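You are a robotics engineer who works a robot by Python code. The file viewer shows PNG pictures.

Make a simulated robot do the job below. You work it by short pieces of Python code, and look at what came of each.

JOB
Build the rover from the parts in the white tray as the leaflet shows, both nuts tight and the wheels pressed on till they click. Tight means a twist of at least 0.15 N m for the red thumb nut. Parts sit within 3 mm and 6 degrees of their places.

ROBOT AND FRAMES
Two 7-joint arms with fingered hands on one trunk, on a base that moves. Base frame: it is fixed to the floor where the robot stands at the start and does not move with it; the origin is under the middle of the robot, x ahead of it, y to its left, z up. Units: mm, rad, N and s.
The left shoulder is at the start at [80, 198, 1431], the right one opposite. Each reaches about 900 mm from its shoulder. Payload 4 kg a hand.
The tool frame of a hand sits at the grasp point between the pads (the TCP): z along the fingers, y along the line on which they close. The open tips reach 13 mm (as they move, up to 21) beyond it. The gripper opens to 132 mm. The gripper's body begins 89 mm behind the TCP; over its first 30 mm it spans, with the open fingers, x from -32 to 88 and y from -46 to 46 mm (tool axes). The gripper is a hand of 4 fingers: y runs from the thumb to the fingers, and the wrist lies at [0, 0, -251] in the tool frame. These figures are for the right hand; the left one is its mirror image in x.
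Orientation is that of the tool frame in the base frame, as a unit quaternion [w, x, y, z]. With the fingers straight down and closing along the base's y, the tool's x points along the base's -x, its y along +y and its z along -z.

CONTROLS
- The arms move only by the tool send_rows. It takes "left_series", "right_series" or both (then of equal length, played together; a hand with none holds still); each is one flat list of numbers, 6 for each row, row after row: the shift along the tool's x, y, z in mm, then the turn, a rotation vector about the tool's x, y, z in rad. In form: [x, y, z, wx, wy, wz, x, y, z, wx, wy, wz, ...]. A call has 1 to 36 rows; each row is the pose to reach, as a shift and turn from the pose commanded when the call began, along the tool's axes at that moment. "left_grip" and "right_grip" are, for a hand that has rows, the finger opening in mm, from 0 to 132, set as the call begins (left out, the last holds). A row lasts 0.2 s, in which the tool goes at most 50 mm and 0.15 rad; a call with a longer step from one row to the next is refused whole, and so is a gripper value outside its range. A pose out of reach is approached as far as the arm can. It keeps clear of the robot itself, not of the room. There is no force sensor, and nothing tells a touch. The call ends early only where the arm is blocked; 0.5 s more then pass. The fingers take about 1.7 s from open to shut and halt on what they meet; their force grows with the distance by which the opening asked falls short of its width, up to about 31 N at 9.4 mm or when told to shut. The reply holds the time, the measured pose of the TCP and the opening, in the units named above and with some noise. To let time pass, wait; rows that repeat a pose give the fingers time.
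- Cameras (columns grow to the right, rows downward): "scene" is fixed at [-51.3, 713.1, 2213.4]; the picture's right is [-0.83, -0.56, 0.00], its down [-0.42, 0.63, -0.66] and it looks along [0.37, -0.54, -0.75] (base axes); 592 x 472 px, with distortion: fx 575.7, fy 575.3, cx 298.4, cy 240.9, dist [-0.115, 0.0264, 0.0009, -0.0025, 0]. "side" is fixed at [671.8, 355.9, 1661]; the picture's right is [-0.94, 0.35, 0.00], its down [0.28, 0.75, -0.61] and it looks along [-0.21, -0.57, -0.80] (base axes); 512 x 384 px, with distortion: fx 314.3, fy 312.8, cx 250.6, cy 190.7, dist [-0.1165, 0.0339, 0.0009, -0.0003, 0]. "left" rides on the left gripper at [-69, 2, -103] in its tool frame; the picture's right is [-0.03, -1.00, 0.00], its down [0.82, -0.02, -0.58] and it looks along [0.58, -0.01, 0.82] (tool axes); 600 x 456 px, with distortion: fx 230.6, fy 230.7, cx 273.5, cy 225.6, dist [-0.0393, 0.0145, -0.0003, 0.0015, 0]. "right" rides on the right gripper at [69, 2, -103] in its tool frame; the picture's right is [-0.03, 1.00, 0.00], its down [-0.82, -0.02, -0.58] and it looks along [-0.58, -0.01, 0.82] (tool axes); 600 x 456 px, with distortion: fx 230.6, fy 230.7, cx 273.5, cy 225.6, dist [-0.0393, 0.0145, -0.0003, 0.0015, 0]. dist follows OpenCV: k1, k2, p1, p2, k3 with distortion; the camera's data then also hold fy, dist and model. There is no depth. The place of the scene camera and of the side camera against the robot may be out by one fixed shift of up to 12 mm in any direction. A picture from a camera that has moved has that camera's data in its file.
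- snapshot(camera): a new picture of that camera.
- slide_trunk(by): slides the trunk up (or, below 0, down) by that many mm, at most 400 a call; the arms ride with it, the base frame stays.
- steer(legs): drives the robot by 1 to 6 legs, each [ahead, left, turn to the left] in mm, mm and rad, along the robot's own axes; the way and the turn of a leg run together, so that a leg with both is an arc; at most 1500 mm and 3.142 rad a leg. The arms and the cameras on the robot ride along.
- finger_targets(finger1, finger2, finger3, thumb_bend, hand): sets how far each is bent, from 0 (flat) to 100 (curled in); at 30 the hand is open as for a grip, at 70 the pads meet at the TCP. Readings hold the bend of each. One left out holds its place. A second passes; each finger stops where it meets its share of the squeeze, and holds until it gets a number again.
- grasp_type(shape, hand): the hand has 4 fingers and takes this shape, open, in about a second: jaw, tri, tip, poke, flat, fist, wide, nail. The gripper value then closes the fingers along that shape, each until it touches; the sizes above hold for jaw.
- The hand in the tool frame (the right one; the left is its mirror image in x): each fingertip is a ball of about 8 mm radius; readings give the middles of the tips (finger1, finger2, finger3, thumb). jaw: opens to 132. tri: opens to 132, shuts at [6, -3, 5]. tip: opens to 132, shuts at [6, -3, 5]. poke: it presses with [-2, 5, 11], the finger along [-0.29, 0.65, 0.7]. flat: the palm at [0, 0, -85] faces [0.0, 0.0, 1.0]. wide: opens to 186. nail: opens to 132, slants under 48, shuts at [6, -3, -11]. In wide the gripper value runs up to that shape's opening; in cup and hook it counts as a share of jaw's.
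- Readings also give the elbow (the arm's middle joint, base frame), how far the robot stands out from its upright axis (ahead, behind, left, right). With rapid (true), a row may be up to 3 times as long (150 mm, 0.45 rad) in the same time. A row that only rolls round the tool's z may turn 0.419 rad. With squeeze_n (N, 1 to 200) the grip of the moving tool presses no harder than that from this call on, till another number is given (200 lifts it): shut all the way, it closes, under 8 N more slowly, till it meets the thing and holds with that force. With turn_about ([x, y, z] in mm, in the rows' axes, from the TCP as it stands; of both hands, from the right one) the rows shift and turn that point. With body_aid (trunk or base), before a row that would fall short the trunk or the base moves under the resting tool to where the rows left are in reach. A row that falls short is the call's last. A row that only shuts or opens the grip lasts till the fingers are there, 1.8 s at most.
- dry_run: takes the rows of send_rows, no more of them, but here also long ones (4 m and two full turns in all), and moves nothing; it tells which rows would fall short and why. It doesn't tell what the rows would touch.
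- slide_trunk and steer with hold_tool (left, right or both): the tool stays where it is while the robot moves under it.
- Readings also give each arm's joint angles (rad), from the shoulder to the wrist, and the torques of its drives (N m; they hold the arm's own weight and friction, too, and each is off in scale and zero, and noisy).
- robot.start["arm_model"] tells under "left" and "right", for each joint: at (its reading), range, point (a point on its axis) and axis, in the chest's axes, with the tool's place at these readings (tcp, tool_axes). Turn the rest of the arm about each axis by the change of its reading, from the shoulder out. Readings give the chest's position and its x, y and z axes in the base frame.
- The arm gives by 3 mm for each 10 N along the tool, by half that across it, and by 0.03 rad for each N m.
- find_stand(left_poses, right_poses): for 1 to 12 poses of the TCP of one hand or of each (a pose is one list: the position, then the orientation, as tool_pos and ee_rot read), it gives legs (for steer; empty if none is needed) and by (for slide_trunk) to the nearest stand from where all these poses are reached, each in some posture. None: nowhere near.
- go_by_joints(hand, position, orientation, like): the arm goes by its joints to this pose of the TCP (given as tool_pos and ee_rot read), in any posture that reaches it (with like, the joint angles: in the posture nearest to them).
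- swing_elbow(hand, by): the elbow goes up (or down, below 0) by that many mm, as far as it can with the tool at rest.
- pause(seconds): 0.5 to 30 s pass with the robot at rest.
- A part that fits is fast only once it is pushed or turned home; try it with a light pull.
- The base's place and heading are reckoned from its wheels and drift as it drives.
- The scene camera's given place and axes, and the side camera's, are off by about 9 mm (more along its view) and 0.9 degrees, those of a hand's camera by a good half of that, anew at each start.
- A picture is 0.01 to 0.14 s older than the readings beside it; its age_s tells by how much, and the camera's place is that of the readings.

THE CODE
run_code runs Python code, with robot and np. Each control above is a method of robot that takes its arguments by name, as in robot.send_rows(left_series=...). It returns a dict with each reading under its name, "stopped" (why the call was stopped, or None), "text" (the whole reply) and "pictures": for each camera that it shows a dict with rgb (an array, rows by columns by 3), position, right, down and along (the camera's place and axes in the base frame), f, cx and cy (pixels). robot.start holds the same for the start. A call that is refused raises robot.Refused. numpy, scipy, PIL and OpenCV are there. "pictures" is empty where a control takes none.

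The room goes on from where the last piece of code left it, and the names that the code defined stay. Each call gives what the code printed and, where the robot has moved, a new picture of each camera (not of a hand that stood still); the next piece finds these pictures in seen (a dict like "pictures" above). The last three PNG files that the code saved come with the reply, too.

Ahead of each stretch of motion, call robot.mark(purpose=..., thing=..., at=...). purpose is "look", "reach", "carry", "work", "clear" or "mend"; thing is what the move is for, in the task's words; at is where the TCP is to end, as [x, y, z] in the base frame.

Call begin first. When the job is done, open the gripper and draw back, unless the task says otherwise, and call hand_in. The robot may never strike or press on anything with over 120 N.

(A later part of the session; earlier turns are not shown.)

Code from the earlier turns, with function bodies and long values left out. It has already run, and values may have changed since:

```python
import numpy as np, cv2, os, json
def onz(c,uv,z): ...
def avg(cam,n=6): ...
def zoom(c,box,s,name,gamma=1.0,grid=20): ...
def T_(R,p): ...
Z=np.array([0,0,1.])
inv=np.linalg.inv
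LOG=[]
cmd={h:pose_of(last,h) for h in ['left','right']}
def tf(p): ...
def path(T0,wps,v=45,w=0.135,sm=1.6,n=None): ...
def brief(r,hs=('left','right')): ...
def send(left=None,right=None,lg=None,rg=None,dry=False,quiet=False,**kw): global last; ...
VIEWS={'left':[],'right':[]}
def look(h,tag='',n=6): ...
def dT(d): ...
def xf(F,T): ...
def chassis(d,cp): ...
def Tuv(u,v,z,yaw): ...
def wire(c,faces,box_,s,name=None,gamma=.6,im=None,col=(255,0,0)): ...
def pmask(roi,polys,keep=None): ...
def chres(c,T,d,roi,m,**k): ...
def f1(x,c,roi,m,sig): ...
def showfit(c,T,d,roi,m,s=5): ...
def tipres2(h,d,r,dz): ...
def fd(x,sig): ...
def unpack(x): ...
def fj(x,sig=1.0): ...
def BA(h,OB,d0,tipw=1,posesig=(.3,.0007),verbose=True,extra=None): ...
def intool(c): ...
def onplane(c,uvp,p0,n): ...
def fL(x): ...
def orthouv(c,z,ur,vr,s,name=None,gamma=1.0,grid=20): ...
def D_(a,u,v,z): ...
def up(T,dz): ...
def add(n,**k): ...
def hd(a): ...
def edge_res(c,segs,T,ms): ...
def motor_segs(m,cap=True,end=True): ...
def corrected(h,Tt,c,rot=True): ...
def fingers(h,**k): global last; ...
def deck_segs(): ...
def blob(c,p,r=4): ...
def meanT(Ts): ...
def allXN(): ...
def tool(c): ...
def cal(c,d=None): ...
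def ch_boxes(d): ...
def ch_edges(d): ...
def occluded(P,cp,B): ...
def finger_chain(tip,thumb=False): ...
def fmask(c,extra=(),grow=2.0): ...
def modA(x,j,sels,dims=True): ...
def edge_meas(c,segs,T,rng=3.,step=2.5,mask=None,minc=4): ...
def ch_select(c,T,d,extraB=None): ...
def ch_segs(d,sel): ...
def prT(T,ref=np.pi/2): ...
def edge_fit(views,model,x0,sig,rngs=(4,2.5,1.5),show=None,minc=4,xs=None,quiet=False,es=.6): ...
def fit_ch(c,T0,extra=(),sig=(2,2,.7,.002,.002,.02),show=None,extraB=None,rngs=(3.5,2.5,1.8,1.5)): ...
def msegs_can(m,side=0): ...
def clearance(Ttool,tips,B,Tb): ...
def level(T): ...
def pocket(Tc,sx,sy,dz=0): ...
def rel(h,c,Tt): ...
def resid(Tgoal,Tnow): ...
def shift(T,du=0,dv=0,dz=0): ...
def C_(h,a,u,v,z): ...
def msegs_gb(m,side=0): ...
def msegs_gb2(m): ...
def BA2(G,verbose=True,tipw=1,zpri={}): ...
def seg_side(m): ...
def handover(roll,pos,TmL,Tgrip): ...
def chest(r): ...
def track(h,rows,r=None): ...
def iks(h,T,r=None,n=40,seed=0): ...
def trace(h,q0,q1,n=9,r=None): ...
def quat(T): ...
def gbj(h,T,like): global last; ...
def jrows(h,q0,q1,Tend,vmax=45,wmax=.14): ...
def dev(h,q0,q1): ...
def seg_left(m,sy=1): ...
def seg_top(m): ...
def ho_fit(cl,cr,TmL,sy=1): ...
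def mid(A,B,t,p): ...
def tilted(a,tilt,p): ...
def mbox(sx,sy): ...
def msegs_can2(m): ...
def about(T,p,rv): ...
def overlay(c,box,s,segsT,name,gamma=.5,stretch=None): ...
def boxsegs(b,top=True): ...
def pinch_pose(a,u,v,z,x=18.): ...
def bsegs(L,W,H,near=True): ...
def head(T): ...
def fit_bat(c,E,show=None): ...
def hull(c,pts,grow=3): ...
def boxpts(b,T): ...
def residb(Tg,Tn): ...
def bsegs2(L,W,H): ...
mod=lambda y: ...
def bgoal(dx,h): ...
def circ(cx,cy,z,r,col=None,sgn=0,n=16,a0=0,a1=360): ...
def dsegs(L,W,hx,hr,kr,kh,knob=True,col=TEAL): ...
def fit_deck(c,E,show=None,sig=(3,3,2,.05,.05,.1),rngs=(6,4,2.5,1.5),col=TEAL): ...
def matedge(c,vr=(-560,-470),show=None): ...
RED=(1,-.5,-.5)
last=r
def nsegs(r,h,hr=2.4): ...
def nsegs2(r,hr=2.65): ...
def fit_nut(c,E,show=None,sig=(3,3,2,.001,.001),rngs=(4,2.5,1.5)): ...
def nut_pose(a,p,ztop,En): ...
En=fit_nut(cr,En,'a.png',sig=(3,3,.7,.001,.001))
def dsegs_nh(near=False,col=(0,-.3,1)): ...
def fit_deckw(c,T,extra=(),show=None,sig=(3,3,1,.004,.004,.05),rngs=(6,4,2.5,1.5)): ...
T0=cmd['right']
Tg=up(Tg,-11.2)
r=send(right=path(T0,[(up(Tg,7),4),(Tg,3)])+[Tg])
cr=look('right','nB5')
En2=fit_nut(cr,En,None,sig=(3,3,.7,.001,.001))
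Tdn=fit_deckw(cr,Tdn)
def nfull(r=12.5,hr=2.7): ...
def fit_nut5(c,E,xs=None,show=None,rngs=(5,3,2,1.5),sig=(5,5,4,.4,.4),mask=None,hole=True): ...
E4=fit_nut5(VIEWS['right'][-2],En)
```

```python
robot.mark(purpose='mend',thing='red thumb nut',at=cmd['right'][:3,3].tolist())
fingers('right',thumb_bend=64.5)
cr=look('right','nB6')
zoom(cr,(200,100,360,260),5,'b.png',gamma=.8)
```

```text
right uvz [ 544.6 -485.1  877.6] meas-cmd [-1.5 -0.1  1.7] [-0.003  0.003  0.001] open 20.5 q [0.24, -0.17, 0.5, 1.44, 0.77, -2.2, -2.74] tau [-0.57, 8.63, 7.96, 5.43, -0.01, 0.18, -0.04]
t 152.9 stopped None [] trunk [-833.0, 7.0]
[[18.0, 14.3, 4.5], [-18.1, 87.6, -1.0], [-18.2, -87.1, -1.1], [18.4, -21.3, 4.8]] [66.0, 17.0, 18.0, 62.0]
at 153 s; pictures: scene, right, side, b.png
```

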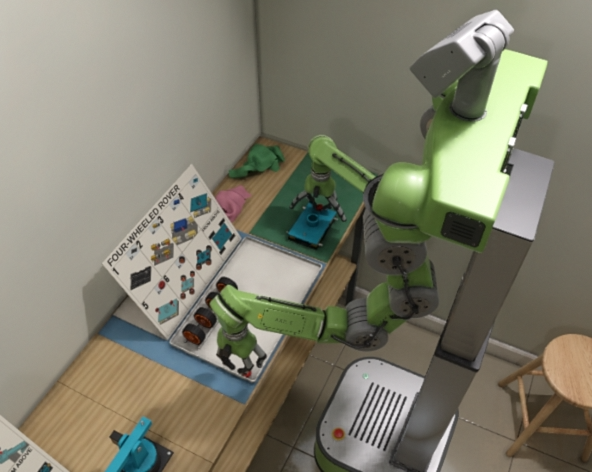

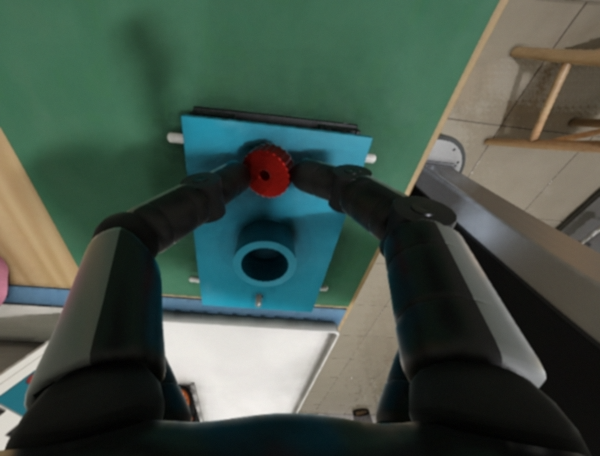

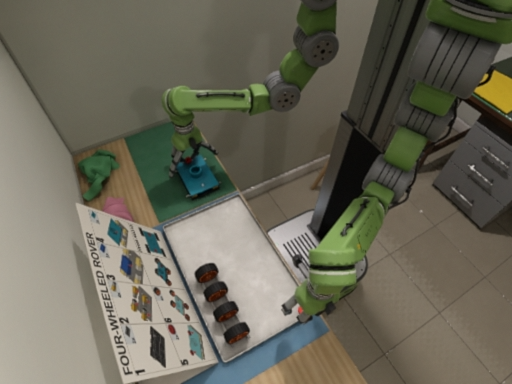

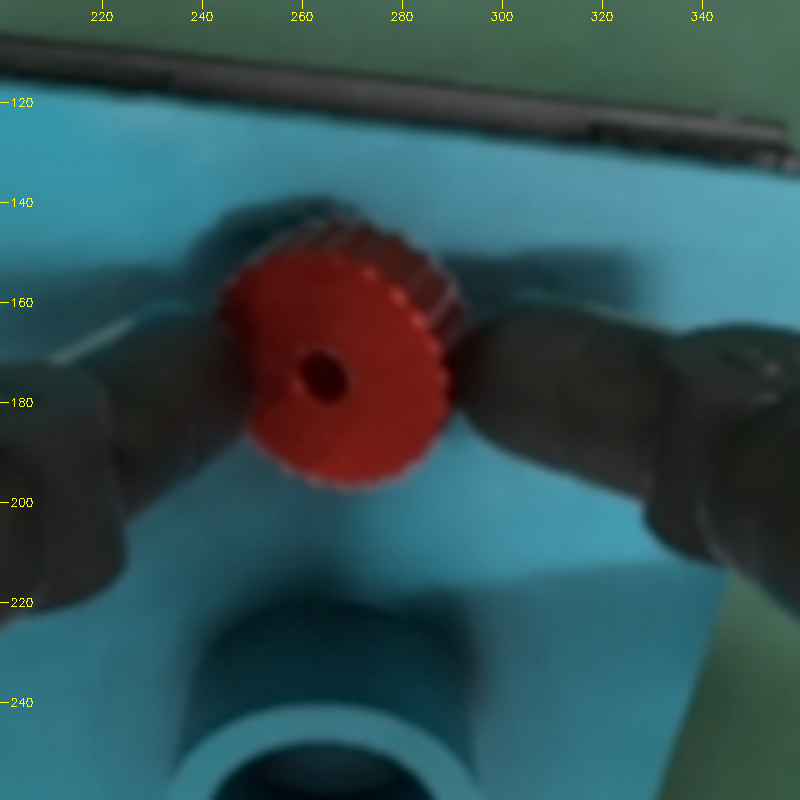

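```python
m=np.ones((456,600),bool); m[158:190,235:253]=False
E6=fit_nut5(cr,En,xs=[.5,5,-1,-.5,0],show='a.png',mask=m); print('now',E6[:3,3].round(2),E6[:3,2].round(3),'bottom',(E6@np.array([0,0,-14.5,1]))[:3].round(1))
Tdn=fit_deckw(cr,Tdn); print(tf(Tdn[:3,3]),head(Tdn),'stud top in tool',(inv(tool(cr))@Tdn@np.array([59.85,0,10,1]))[:3].round(2))
for k in (0,3):
    q=(inv(E6)@np.r_[last['right_fingertips'][k],1])[:3]; print(k,q.round(1),np.hypot(q[0],q[1]).round(1))
Tw=tool(cr)@E6
overlay(cr,(230,130,310,205),11,[(circ(0,0,0,12.5,n=24),Tw,(255,255,0)),(circ(0,0,-9,12.5,n=24),Tw,(0,255,0)),(circ(0,0,-14.5,12.5,n=24),Tw,(255,0,255))],'b.png',gamma=.7)
sd=avg('side',6); zoom(sd,(175,140,225,190),16,'c.png',grid=10)
```

```text
edge n 44 med|r| px 0.14 x [-0.409, 5.687, -1.861, -0.368, -0.071] sd [0.387, 0.096, 0.929, 0.025, 0.022]
now [18.9  -5.52  2.33] [-0.071 -0.361 -0.93 ] bottom [19.9 -0.3 15.8]
edge n 243 med|r| px 0.17 x [-0.51, -0.44, -0.166, -0.001, -0.002, -0.002] sd [0.06, 0.057, 0.11, 0.002, 0.001, 0.001]
[ 548.3167115  -443.97500478  854.28699402] 270.20353462548445 stud top in tool [19.24 -0.39 13.04]
0 [ -1.4 -17.7  -9.1] 17.8
3 [-0.4 15.6  3.4] 15.6
at 153 s; pictures: a.png, b.png, c.png
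```

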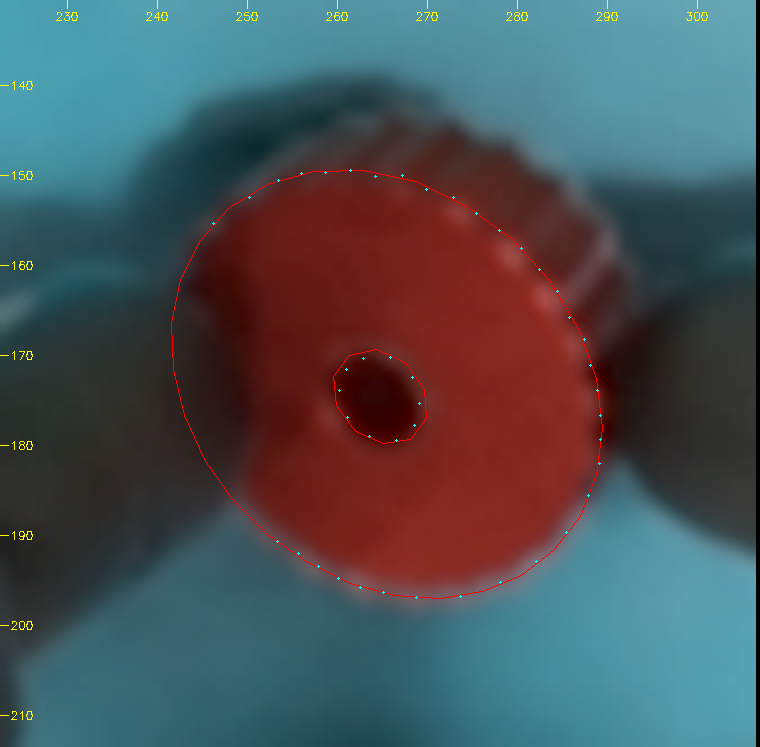

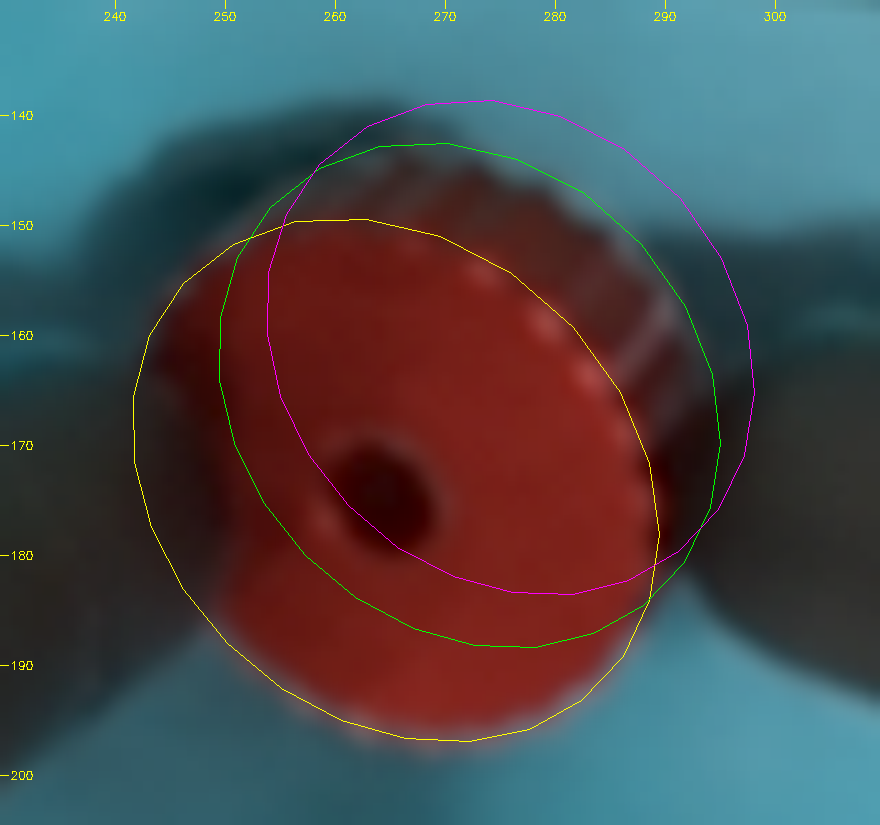

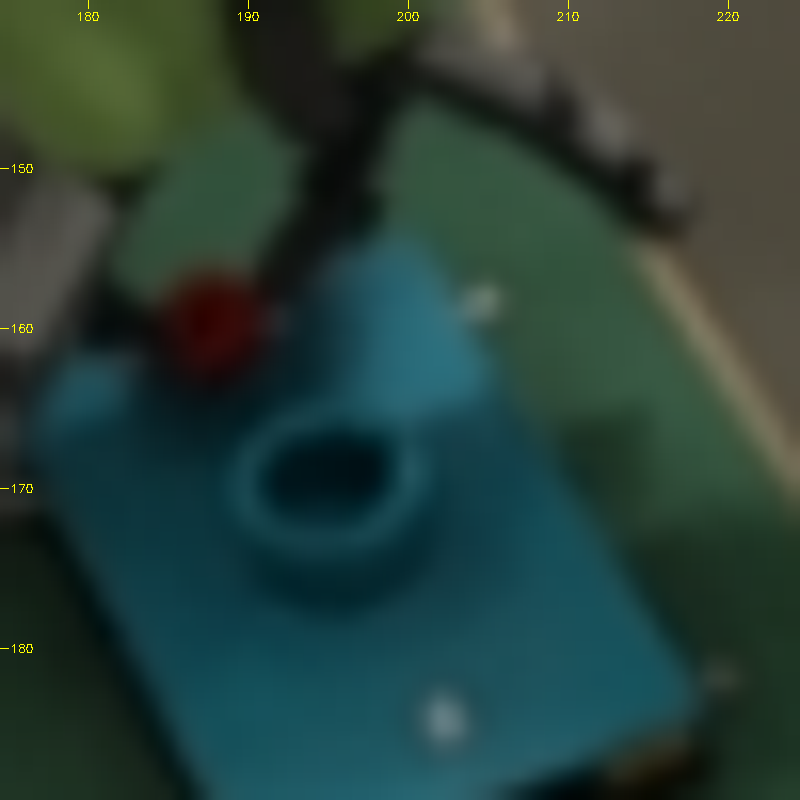

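```python
T0=cmd['right']; Tm_=tool(cr)
n=Tm_[:3,:3]@E6[:3,2]; ax=np.cross(n,Z); ang=np.arcsin(np.linalg.norm(ax)); ax/=np.linalg.norm(ax); print(np.degrees(ang))
piv=(T0@np.array([19.3,-0.4,14.8,1]))[:3]
rows=[about(T0,piv,ax*ang*t) for t in np.linspace(0,1,11)[1:]]
r=send(right=rows+[rows[-1]]); print(r['right_fingertips'],r['right_bend'])
cr=look('right','nB7')
E7=fit_nut5(cr,E6,show='a.png',mask=m); Tw=tool(cr)@E7; print('in tool',E7[:3,3].round(2),E7[:3,2].round(3),'world top',tf(Tw[:3,3]).round(1),'axis',tf(Tw[:3,2]).round(3))
Tdn=fit_deckw(cr,Tdn); print(tf(Tdn[:3,3]),head(Tdn),'nut top in deck frame',(inv(Tdn)@Tw)[:3,3].round(2))
zoom(cr,(200,100,360,260),5,'b.png',gamma=.8)
```

```text
21.71710703812752
!!! time: 155.2
left_tool_pos: [461.4, 194.6, 915.7]
left_ee_rot: [0.0, 0.657, 0.754, -0.001]
left_opening: 77.7
left_shape: fingers
left_bend: [47.0, 68.0, 68.0, 47.0]
left_fingertips: [[-17.5, 45.8, 4.5], [18.2, 9.7, 5.5], [18.3, -12.4, 4.9], [-18.4, -46.5, 4.5]]
left_joint angles: [0.421, -0.361, 0.646, 1.59, 0.906, -2.395, 0.48]
left_joint torques: [0.01, 6.41, 9.44, 6.67, -0.01, -0.03, -0.11]
left_elbow: [205.8, 35.3, 1108.3]
right_tool_pos: [605.1, -406.8, 876.2]
right_ee_rot: [-0.129, 0.79, -0.595, 0.063]
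right_opening: 15.3
right_shape: fingers
right_bend: [66.0, 17.0, 17.0, 65.0]
right_fingertips: [[18.0, 14.3, 4.5], [-18.1, 87.6, -1.0], [-17.7, -88.7, -1.7], [17.5, -16.5, 4.3]]
right_joint angles: [0.375, -0.25, 0.274, 1.759, 0.794, -1.895, -3.028]
right_joint torques: [-1.14, 6.39, 7.62, 6.55, 0.33, 0.41, -0.05]
right_elbow: [243.0, -369.2, 1091.1]
right hand out of reach, approached as far as the arm can: row 9 (row 9: joint 7 at its end (1 is at the shoulder); short by 1.0 mm and 0.052 rad)
right joints allow a turn about the tool's z of: [5.934, 0.0]
trunk travel left (down, up): [-833.0, 7.0]
robot x, y, heading: [135.6, -186.3, 0.145]
stands out: [525.0, 275.0, 389.0, 393.0]
chest position: [138.3, -185.4, 1419.1]
chest axes: [[0.99, 0.1408, -0.0012], [-0.1408, 0.99, 0.0001], [0.0012, 0.0001, 1.0]]
right uvz [ 542.4 -487.3  876.2] meas-cmd [ 1.7 -0.3  0. ] [-0.033  0.084 -0.   ] open 15.3 q [0.38, -0.25, 0.27, 1.76, 0.79, -1.9, -3.03] tau [-1.14, 6.39, 7.62, 6.55, 0.33, 0.41, -0.05]
t 155.2 stopped None [] trunk [-833.0, 7.0]
[[18.0, 14.3, 4.5], [-18.1, 87.6, -1.0], [-17.7, -88.7, -1.7], [17.5, -16.5, 4.3]] [66.0, 17.0, 17.0, 65.0]
edge n 50 med|r| px 0.16 x [1.203, -0.467, -2.493, 0.061, 0.013] sd [0.365, 0.331, 0.735, 0.027, 0.021]
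in tool [20.27 -4.21  4.4 ] [-0.058 -0.304 -0.951] world top [ 549.9 -505.7  872.8] axis [0.025 0.008 1.   ]
edge n 206 med|r| px 0.18 x [1.747, 0.456, 0.505, 0.002, 0.002, 0.012] sd [0.073, 0.06, 0.109, 0.002, 0.001, 0.001]
[ 548.7792903  -445.72199719  854.78616874] 270.87089118884774 nut top in deck frame [59.86  0.26 18.35]
at 155 s; pictures: scene, right, side, a.png, b.png
```

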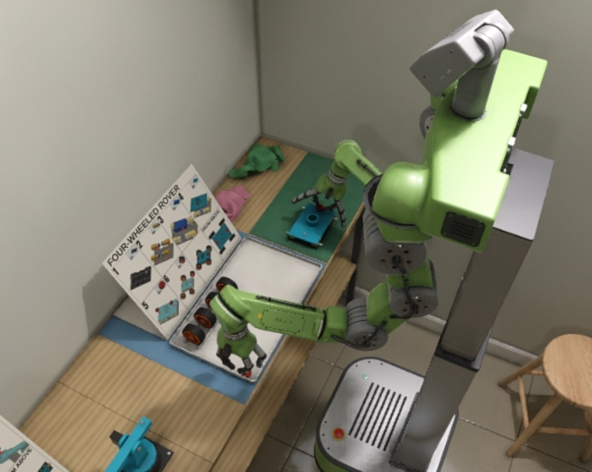

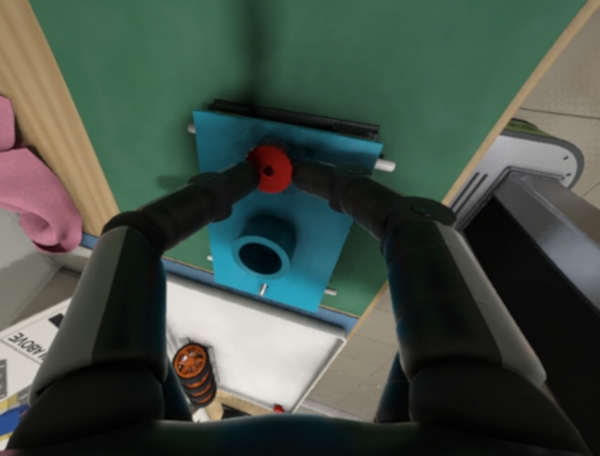

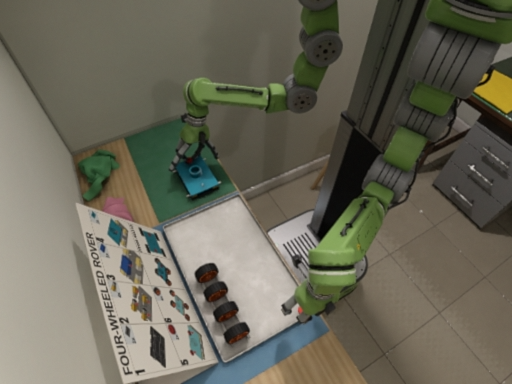

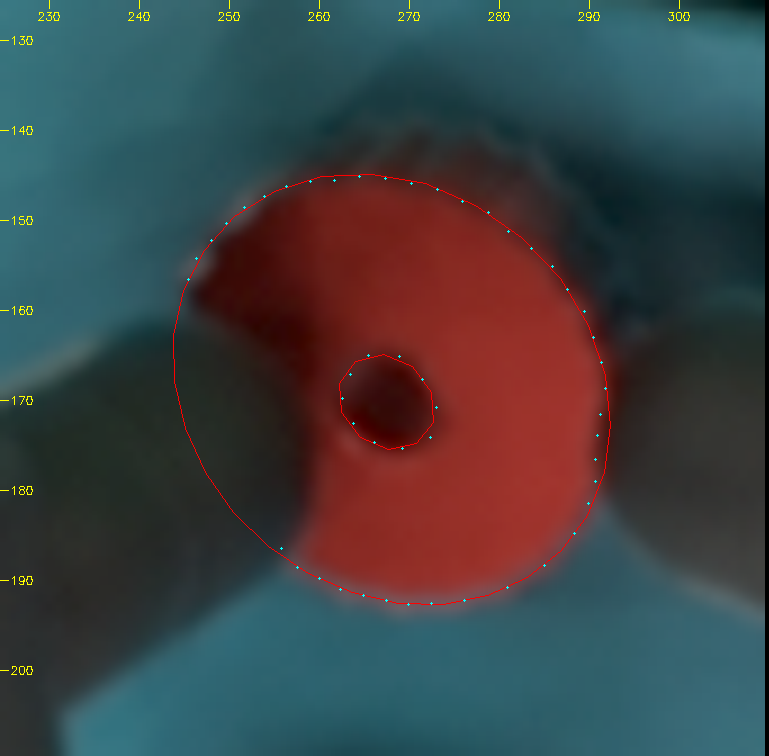

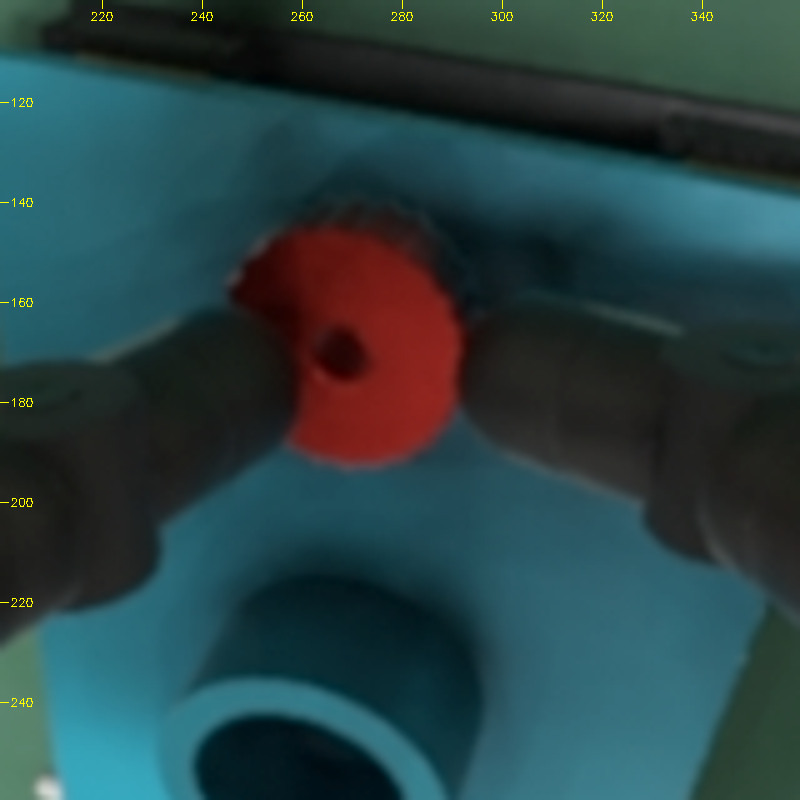

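```python
d=robot.dry_run(right_series=[0,0,0,0,0,0]); print(d['text'])
Tm_=tool(cr); tips=np.array(last['right_fingertips']); print((tips@Tm_[:3,:3].T+Tm_[:3,3]).round(1))
print((tips@rows[8][:3,:3].T+rows[8][:3,3]).round(1))
print([ (j['range']) for j in robot.start['arm_model']['right']['joints']] if 'joints' in robot.start['arm_model']['right'] else robot.start['arm_model']['right'].keys())
Tdeck=level(Tdn); studR=(Tdeck@np.array([59.85,0,0,1]))[:3]
EN=T_(np.diag([1.,-1,-1]),[18.3,0,1.4])
R_=[nut_pose(a,studR,873,EN) for a in np.arange(280,-70,-10)]
q=track('right',R_); print(q[:,6].round(2))
```

```text
every row is in reach
right fingertips at the last pose, as now bent (base frame): [[598.0, -426.0, 867.0], [518.0, -412.0, 854.0], [680.0, -367.0, 904.0], [625.0, -419.0, 877.0]]
[[ 597.4 -426.6  867.7]
 [ 518.  -411.6  854.5]
 [ 681.  -366.7  904.3]
 [ 625.7 -418.2  876.5]]
[[ 597.4 -426.6  866.1]
 [ 518.6 -411.2  849.7]
 [ 679.1 -367.7  908.1]
 [ 625.2 -418.4  876.4]]
dict_keys(['at', 'range', 'point', 'axis', 'slides', 'tcp', 'tool_axes'])
right n 35 err 0.0 q [0.25, -0.46, 1.12, 0.92, 0.62, -1.93, 2.99] min [0.24, -0.46, 0.32, 0.92, 0.62, -2.23, -2.76] max [0.33, -0.06, 1.12, 1.53, 0.79, -1.93, 2.99] elbow [ 245. -414. 1159.]
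[-2.76 -2.59 -2.42 -2.25 -2.08 -1.91 -1.75 -1.58 -1.42 -1.25 -1.09 -0.93
 -0.76 -0.6  -0.43 -0.27 -0.1   0.06  0.23  0.4   0.57  0.74  0.91  1.09
  1.26  1.44  1.62  1.8   1.97  2.15  2.33  2.51  2.69  2.86  2.99]
at 155 s; pictures: scene, side
```

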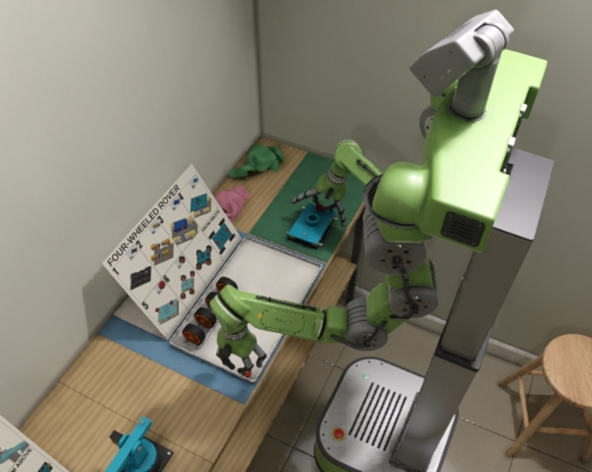

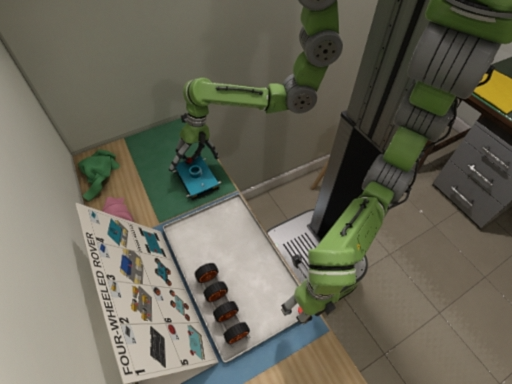

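```python
cmd['right']=tool(cr)
fingers('right',finger1=60,thumb_bend=60,finger2=17,finger3=17)
Tw=tool(cr)@E7
Tg=rel('right',cr,nut_pose(280,Tw[:3,3],Tw[2,3],EN)); T0=cmd['right']
r=send(right=path(T0,[Tg],w=.08),squeeze_n=200); print(r['right_fingertips'])
cr=look('right','nB8')
def nut_state(c,h='right',sx=1,E=None,show=None):
    global Tdn
    Tdn=fit_deckw(c,Tdn,extra=[hull(intool(c),np.array([s[0] for s in circ(18.3*(1 if h=='right' else -1),0,2,15)]),6)])
    Tm_=tool(c); E=E if E is not None else EN
    x=edge_fit([(intool(c),fmask(c,grow=-1))],lambda y,j:(nfull(),E@dT([y[0],y[1],y[2],0,0,0])),np.zeros(3),(3,3,3),show=show,minc=3,rngs=(5,3,2,1.5),quiet=True); E2=E@dT([x[0],x[1],x[2],0,0,0])
    # height from the ray through the nut centre and the stud axis
    cc=cal(c); d=(Tm_@E2)[:3,3]-cc['position']; o=(inv(Tdn)@np.r_[cc['position'],1])[:3]; d=Tdn[:3,:3].T@d
    s=np.array([59.85*sx,0]); t=((s-o[:2])@d[:2])/(d[:2]@d[:2]); q=o+t*d
    Et=inv(Tm_)@Tdn@np.r_[q,1]
    print('deck',tf(Tdn[:3,3]).round(1),round(head(Tdn),2),'| nut in tool (size)',E2[:3,3].round(2),'(axis)',Et[:3].round(2),'| above deck: size',(inv(Tdn)@Tm_@E2)[:3,3].round(2),'axis',q.round(2))
    return E2,Et[:3],q[2]
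E2,Et,hn=nut_state(cr,show='a.png')
zoom(cr,(200,100,360,260),5,'b.png',gamma=.8)
```

```text
right uvz [ 542.4 -487.1  876.2] meas-cmd [ 0.7 -0.5 -0.7] [ 0. -0.  0.] open 33.1 q [0.38, -0.25, 0.27, 1.77, 0.8, -1.91, -3.02] tau [-0.58, 6.11, 7.05, 6.46, 0.13, 0.2, -0.06]
t 156.5 stopped None [] trunk [-829.0, 11.0]
[[17.8, 23.8, 5.0], [-18.1, 87.6, -1.0], [-17.7, -88.7, -1.7], [18.2, -22.6, 4.6]] [60.0, 17.0, 17.0, 60.0]
right uvz [ 546.1 -488.4  874.9] meas-cmd [-0.7 -0.7  0.7] [-0.004  0.001 -0.001] open 34.1 q [0.24, -0.09, 0.33, 1.55, 0.8, -2.25, -2.75] tau [-1.0, 8.79, 8.32, 5.81, -0.12, -0.14, 0.0]
t 158.2 stopped None [] trunk [-826.0, 14.0]
[[18.7, 24.6, 5.5], [-18.1, 87.6, -1.0], [-17.7, -88.7, -1.7], [17.8, -24.9, 4.9]]
edge n 249 med|r| px 0.19 x [-0.765, 0.341, 0.492, -0.0, -0.003, 0.002] sd [0.064, 0.054, 0.103, 0.002, 0.001, 0.001]
deck [ 549.1 -445.   855.3] 270.97 | nut in tool (size) [17.55 -1.49  2.63] (axis) [17.08 -1.5   3.68] | above deck: size [60.21  0.71 17.87] axis [59.76  0.65 16.81]
at 158 s; pictures: scene, right, side, a.png, b.png
```

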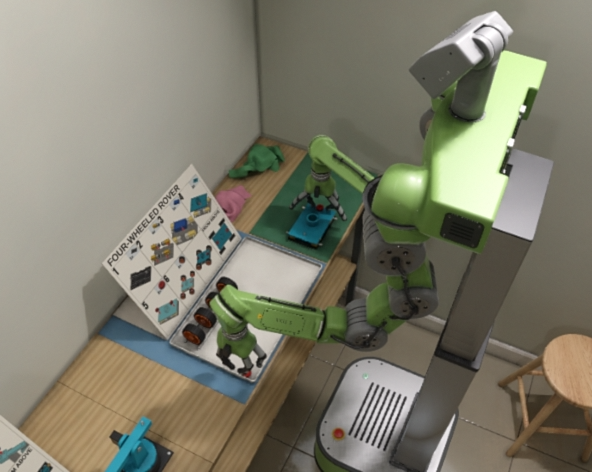

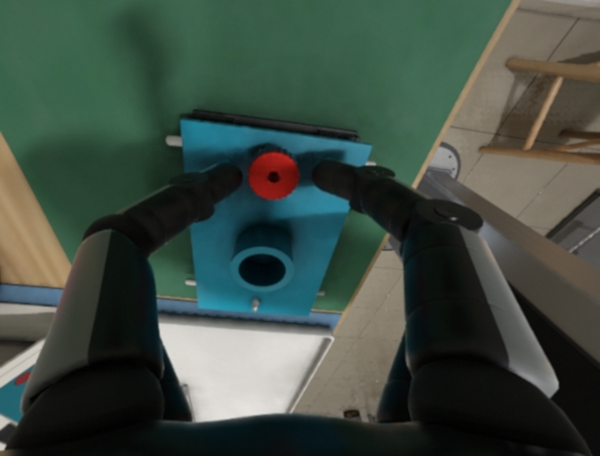

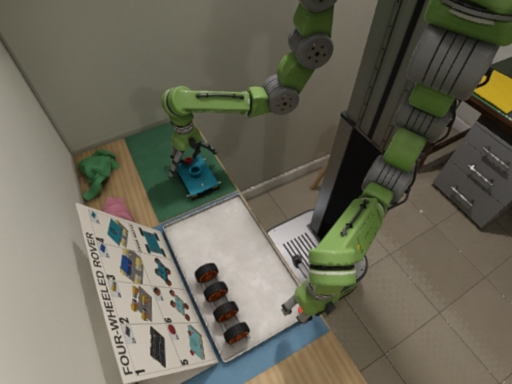

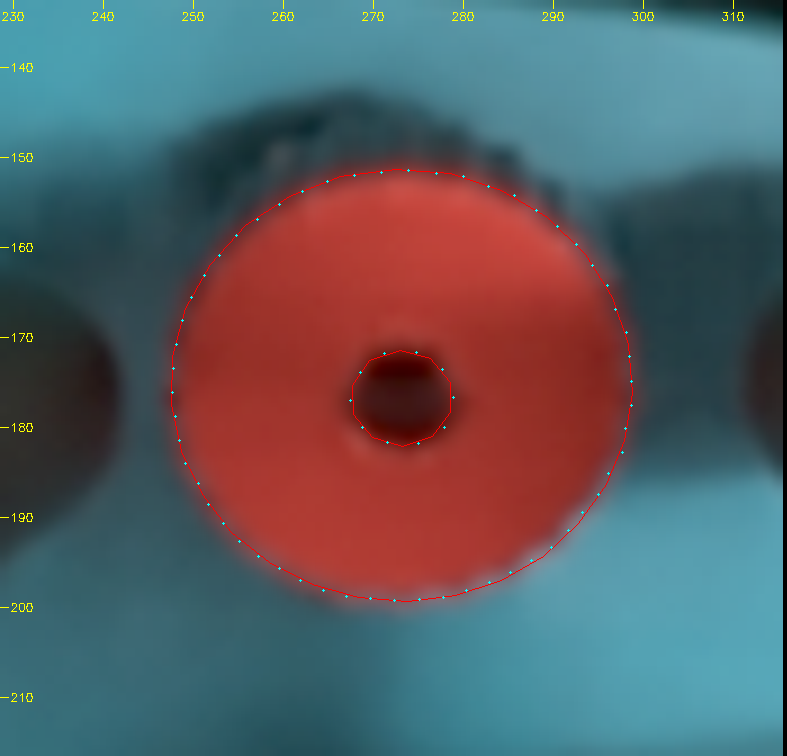

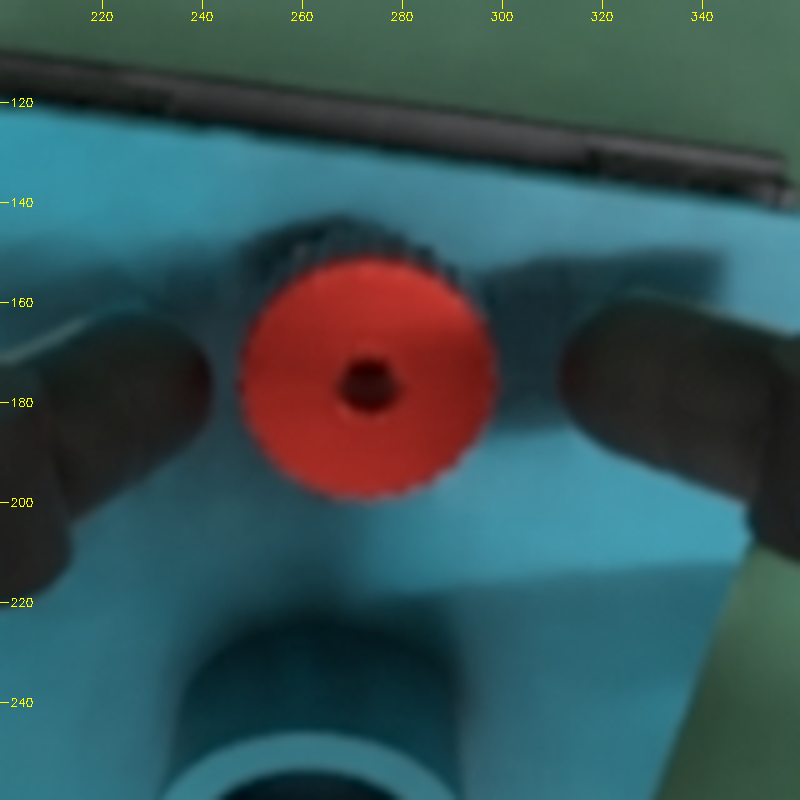

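```python
Tg=cmd['right']@T_(np.eye(3),[-0.9,-1.4,3.0])
robot.mark(purpose='work',thing='red thumb nut',at=Tg[:3,3].tolist())
r=send(right=[Tg,Tg],quiet=True)
fingers('right',finger1=68,thumb_bend=63.8,finger2=17,finger3=17)
cr=look('right','nB9')
EN=T_(np.diag([1.,-1,-1]),[18.2,0,0])
E2,Et,hn=nut_state(cr,show='a.png')
zoom(cr,(200,100,360,260),5,'b.png',gamma=.8)
```

```text
right uvz [ 549.8 -487.   871.5] meas-cmd [ 1.8 -0.5  0.3] [-0.003  0.006 -0.004] open 21.2 q [0.24, -0.08, 0.32, 1.54, 0.79, -2.23, -2.76] tau [-0.45, 7.98, 8.02, 5.91, -0.18, -0.34, 0.02]
t 159.8 stopped None [] trunk [-826.0, 14.0]
[[18.4, 18.5, 9.4], [-18.1, 87.6, -1.0], [-17.7, -88.7, -1.7], [19.5, -16.6, 2.8]] [63.0, 17.0, 17.0, 62.0]
edge n 250 med|r| px 0.18 x [-0.07, 1.098, -0.659, -0.002, 0.002, -0.001] sd [0.062, 0.056, 0.103, 0.002, 0.001, 0.001]
deck [ 550.2 -444.9  854.6] 270.9 | nut in tool (size) [18.62  0.74 -0.9 ] (axis) [18.13  0.75  0.23] | above deck: size [60.21  0.71 17.86] axis [59.73  0.61 16.73]
at 160 s; pictures: scene, right, side, a.png, b.png
```

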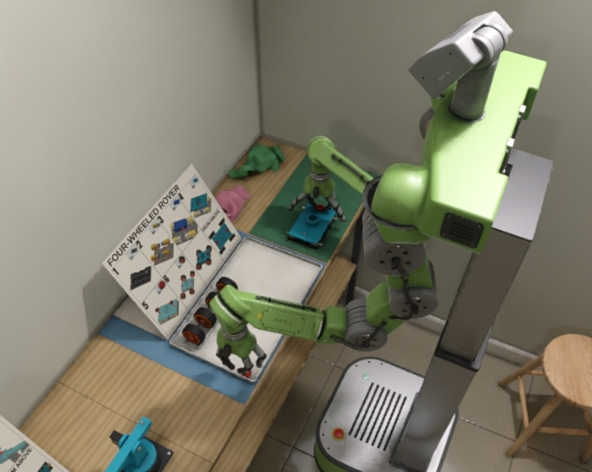

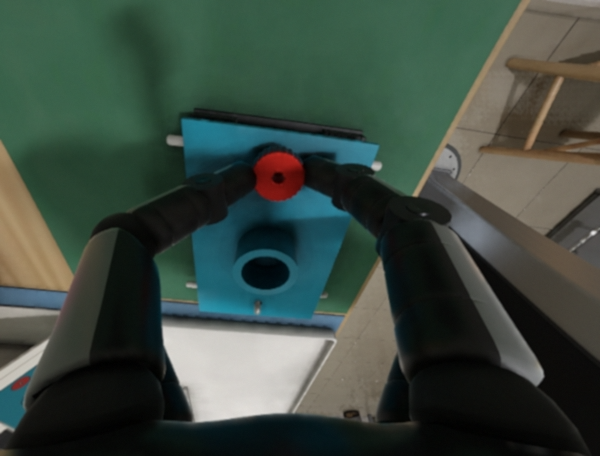

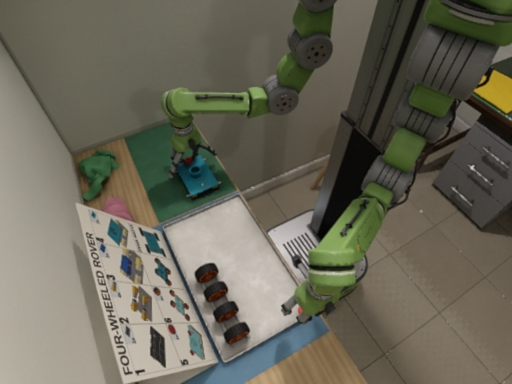

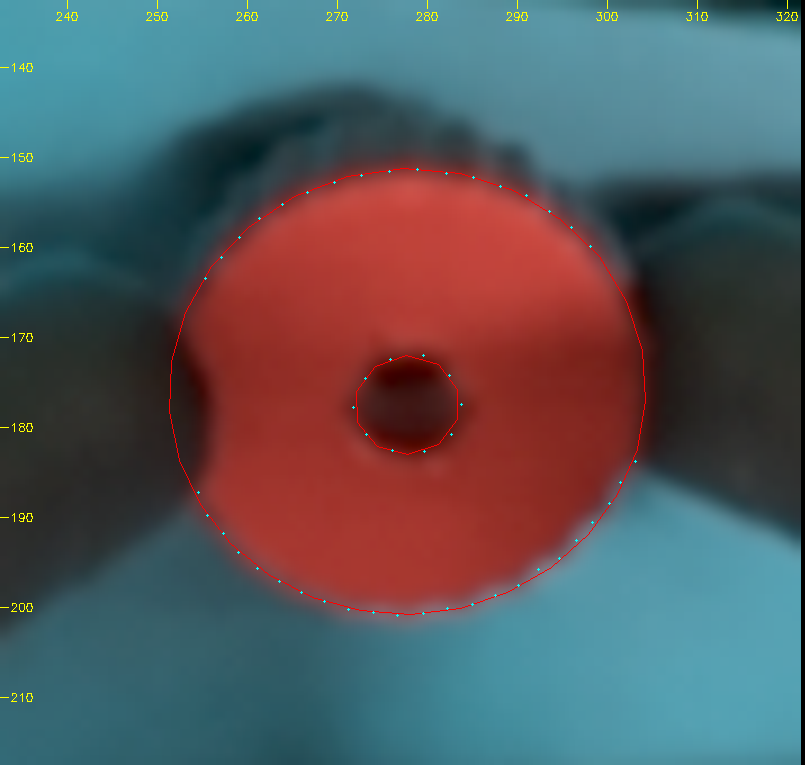

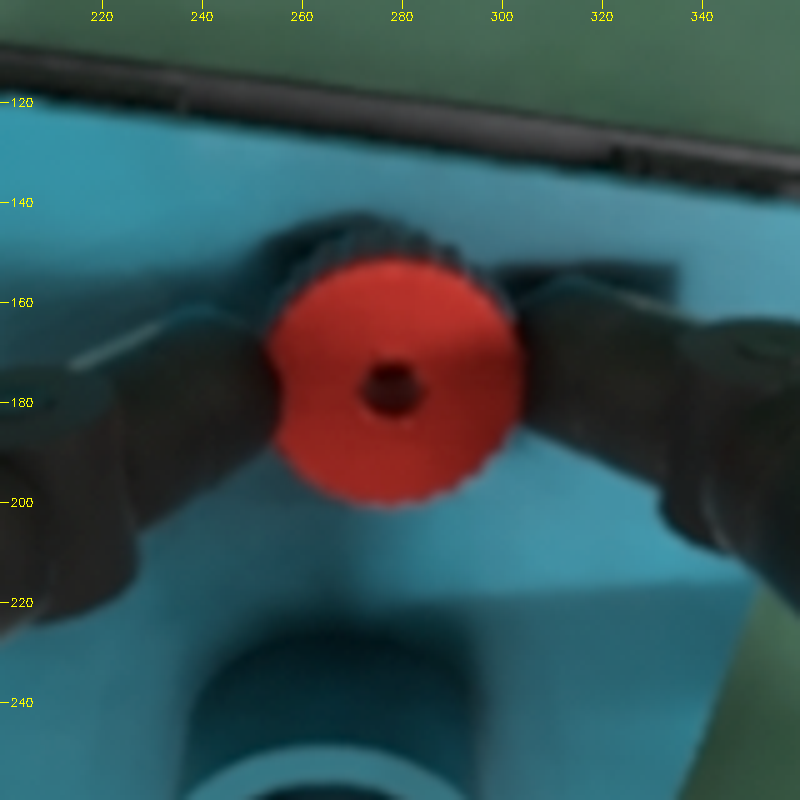

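```python
def roll(h,piv,ang,dz=0,rate=.26,hold=0,dz0=0,quiet=False,**kw):
    """turn about tool z through piv (tool frame) by ang (rad, + = clockwise from above for a hand pointing down)"""
    global last
    n=int(np.ceil(abs(ang)/rate))+1; t=np.arange(1,n+1); w=np.minimum(1,np.minimum(t,n+1-t)/2.); s=np.cumsum(w)/w.sum()
    rows=[[0,0,dz0*min(1,(k+1)/2)+dz*s[k],0,0,ang*s[k]] for k in range(n)]; rows+=[rows[-1]]*hold
    a={h+'_series':[float(v) for r_ in rows for v in r_],'turn_about':[float(piv[0]),float(piv[1]),0.]}
    try: r=robot.send_rows(**a,**kw)
    except robot.Refused as e:
        print('refused:',str(e)[:200]); r=robot.send_rows(**a,rapid=True,**kw)
    last=r; P=T_(np.eye(3),[piv[0],piv[1],0]); cmd[h]=cmd[h]@P@dT(np.array(rows[-1],float))@inv(P)
    LOG.append({'r':{k:v for k,v in r.items() if k!='pictures'},'cmd':{g:cmd[g].copy() for g in cmd},'cams':{}})
    if r['stopped'] or 'out of reach' in r['text']: print('!!!',r['text'])
    if not quiet: brief(r,(h,)); print(r[h+'_fingertips'])
    return r
r=roll('right',(18.4,0.7),np.radians(100),dz=.6)
cr=look('right','nB10')
E2,Et,hn=nut_state(cr,show='a.png')
zoom(cr,(150,60,420,300),3.5,'b.png',gamma=.8)
```

```text
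refused: row 2 steps farther than a row can; nothing moved
right uvz [ 568.4 -506.7  870.6] meas-cmd [-0.5 -1.2 -0. ] [ 0.006  0.002 -0.002] open 16.3 q [0.28, -0.08, 0.49, 1.32, 0.75, -2.15, -1.1] tau [-1.32, 10.58, 9.14, 6.09, 0.35, 0.27, 0.0]
t 161.9 stopped None [] trunk [-826.0, 14.0]
[[17.0, 9.2, 7.3], [-18.1, 87.6, -1.0], [-17.7, -88.7, -1.7], [19.1, -22.0, 6.2]]
edge n 119 med|r| px 0.3 x [2.029, 2.373, -1.081, -0.006, -0.002, -0.01] sd [0.182, 0.065, 0.27, 0.002, 0.004, 0.001]
deck [ 552.6 -446.8  853.5] 270.34 | nut in tool (size) [20.49  0.78 -0.25] (axis) [15.47  0.91 11.7 ] | above deck: size [57.98 -5.11 17.22] axis [ 5.786e+01 -5.000e-02  5.290e+00]
at 162 s; pictures: scene, right, side, a.png, b.png
```

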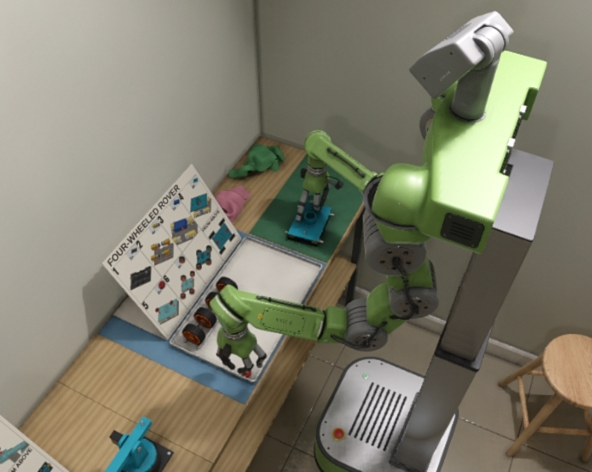

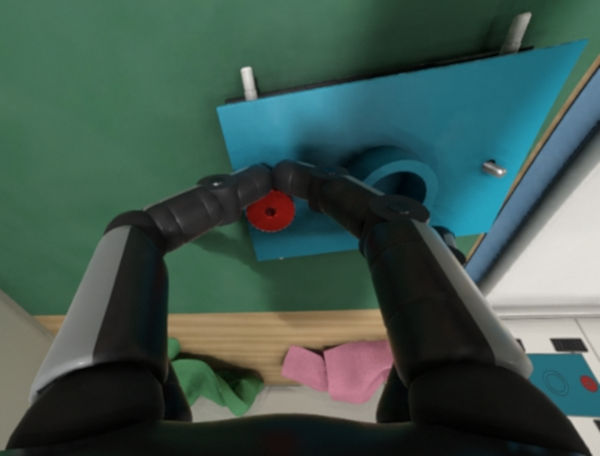

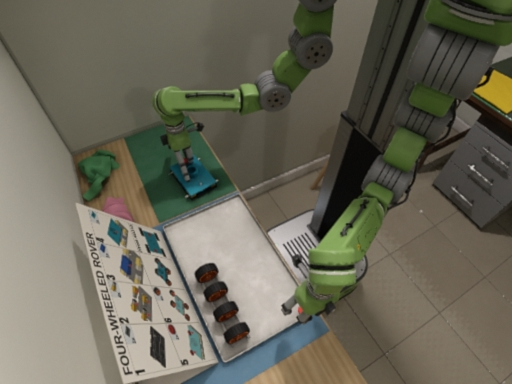

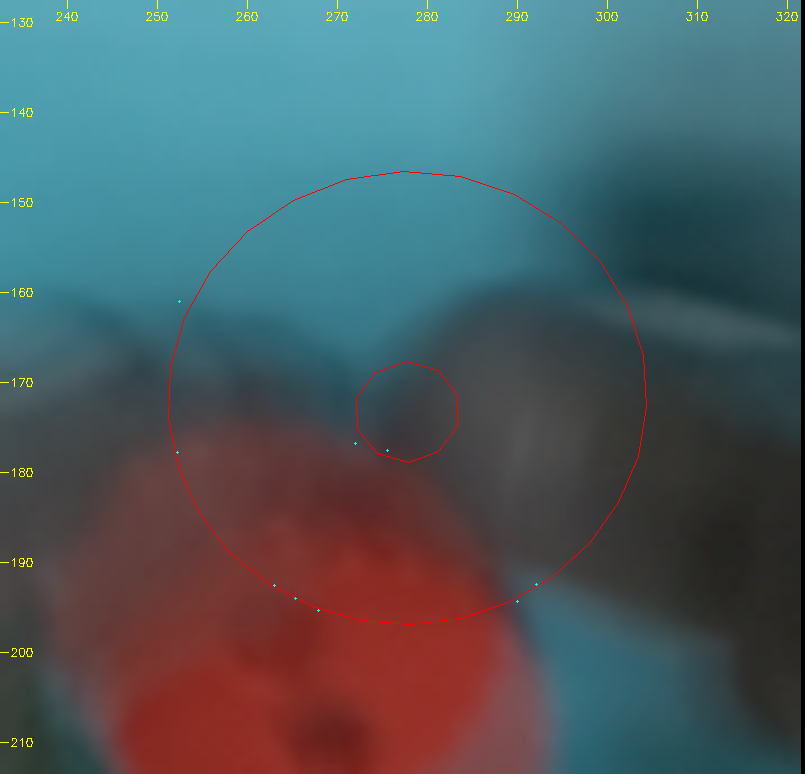

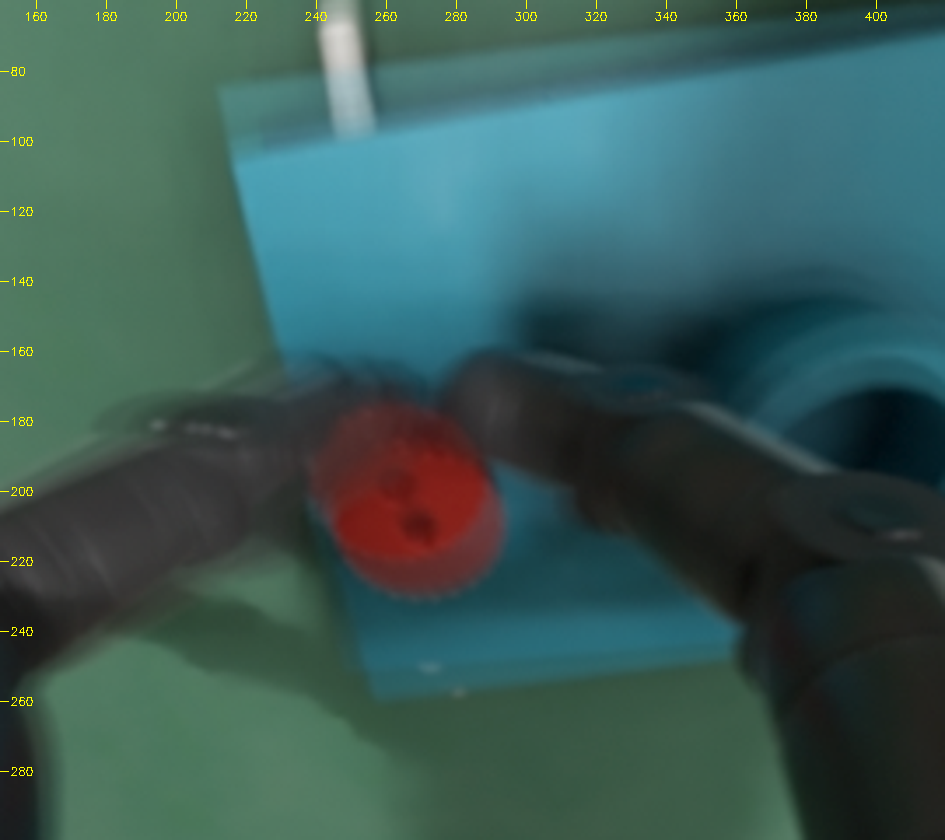

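```python
cr=look('right','nB11')
cc=cal(cr)
P=[onz(cc,p,854.8) for p in [(217,107),(586,40),(259,259)]]; print([tf(p).round(1) for p in P])
ex=(P[0]-P[1]); ex/=np.linalg.norm(ex); ey=np.cross(Z,ex)
Tdn=T_(np.c_[ex,ey,Z],(P[1]+P[2])/2); print(tf(Tdn[:3,3]),head(Tdn))
E=T_(np.diag([1.,-1,-1]),[1,-3,0])
E2,Et,hn=nut_state(cr,E=E,show='a.png'); E2,Et,hn=nut_state(cr,E=E2,show='a.png')
zoom(cr,(180,130,380,290),5,'b.png',gamma=.7)
```

```text
[array([ 520.9, -532.3,  854.8]), array([ 501.3, -378.7,  854.8]), array([ 618. , -518.8,  854.8])]
[ 559.64632788 -448.76347096  854.8       ] 277.24779247571036
edge n 324 med|r| px 0.16 x [0.766, 0.264, 0.281, -0.005, 0.003, 0.004] sd [0.067, 0.025, 0.07, 0.001, 0.001, 0.001]
deck [ 560.  -449.5  855.1] 277.48 | nut in tool (size) [ 0.89 -3.52 -2.58] (axis) [ 0.63 -3.53 -2.16] | above deck: size [60.11 -0.31 18.  ] axis [ 6.016e+01 -6.000e-02  1.758e+01]
edge n 324 med|r| px 0.15 x [0.025, -0.003, 0.003, -0.0, 0.0, 0.0] sd [0.067, 0.025, 0.07, 0.001, 0.001, 0.001]
deck [ 560.  -449.5  855.1] 277.49 | nut in tool (size) [ 0.94 -3.51 -2.66] (axis) [ 0.61 -3.53 -2.13] | above deck: size [60.07 -0.37 18.09] axis [ 6.012e+01 -5.000e-02  1.757e+01]
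at 162 s; pictures: a.png, b.png
```

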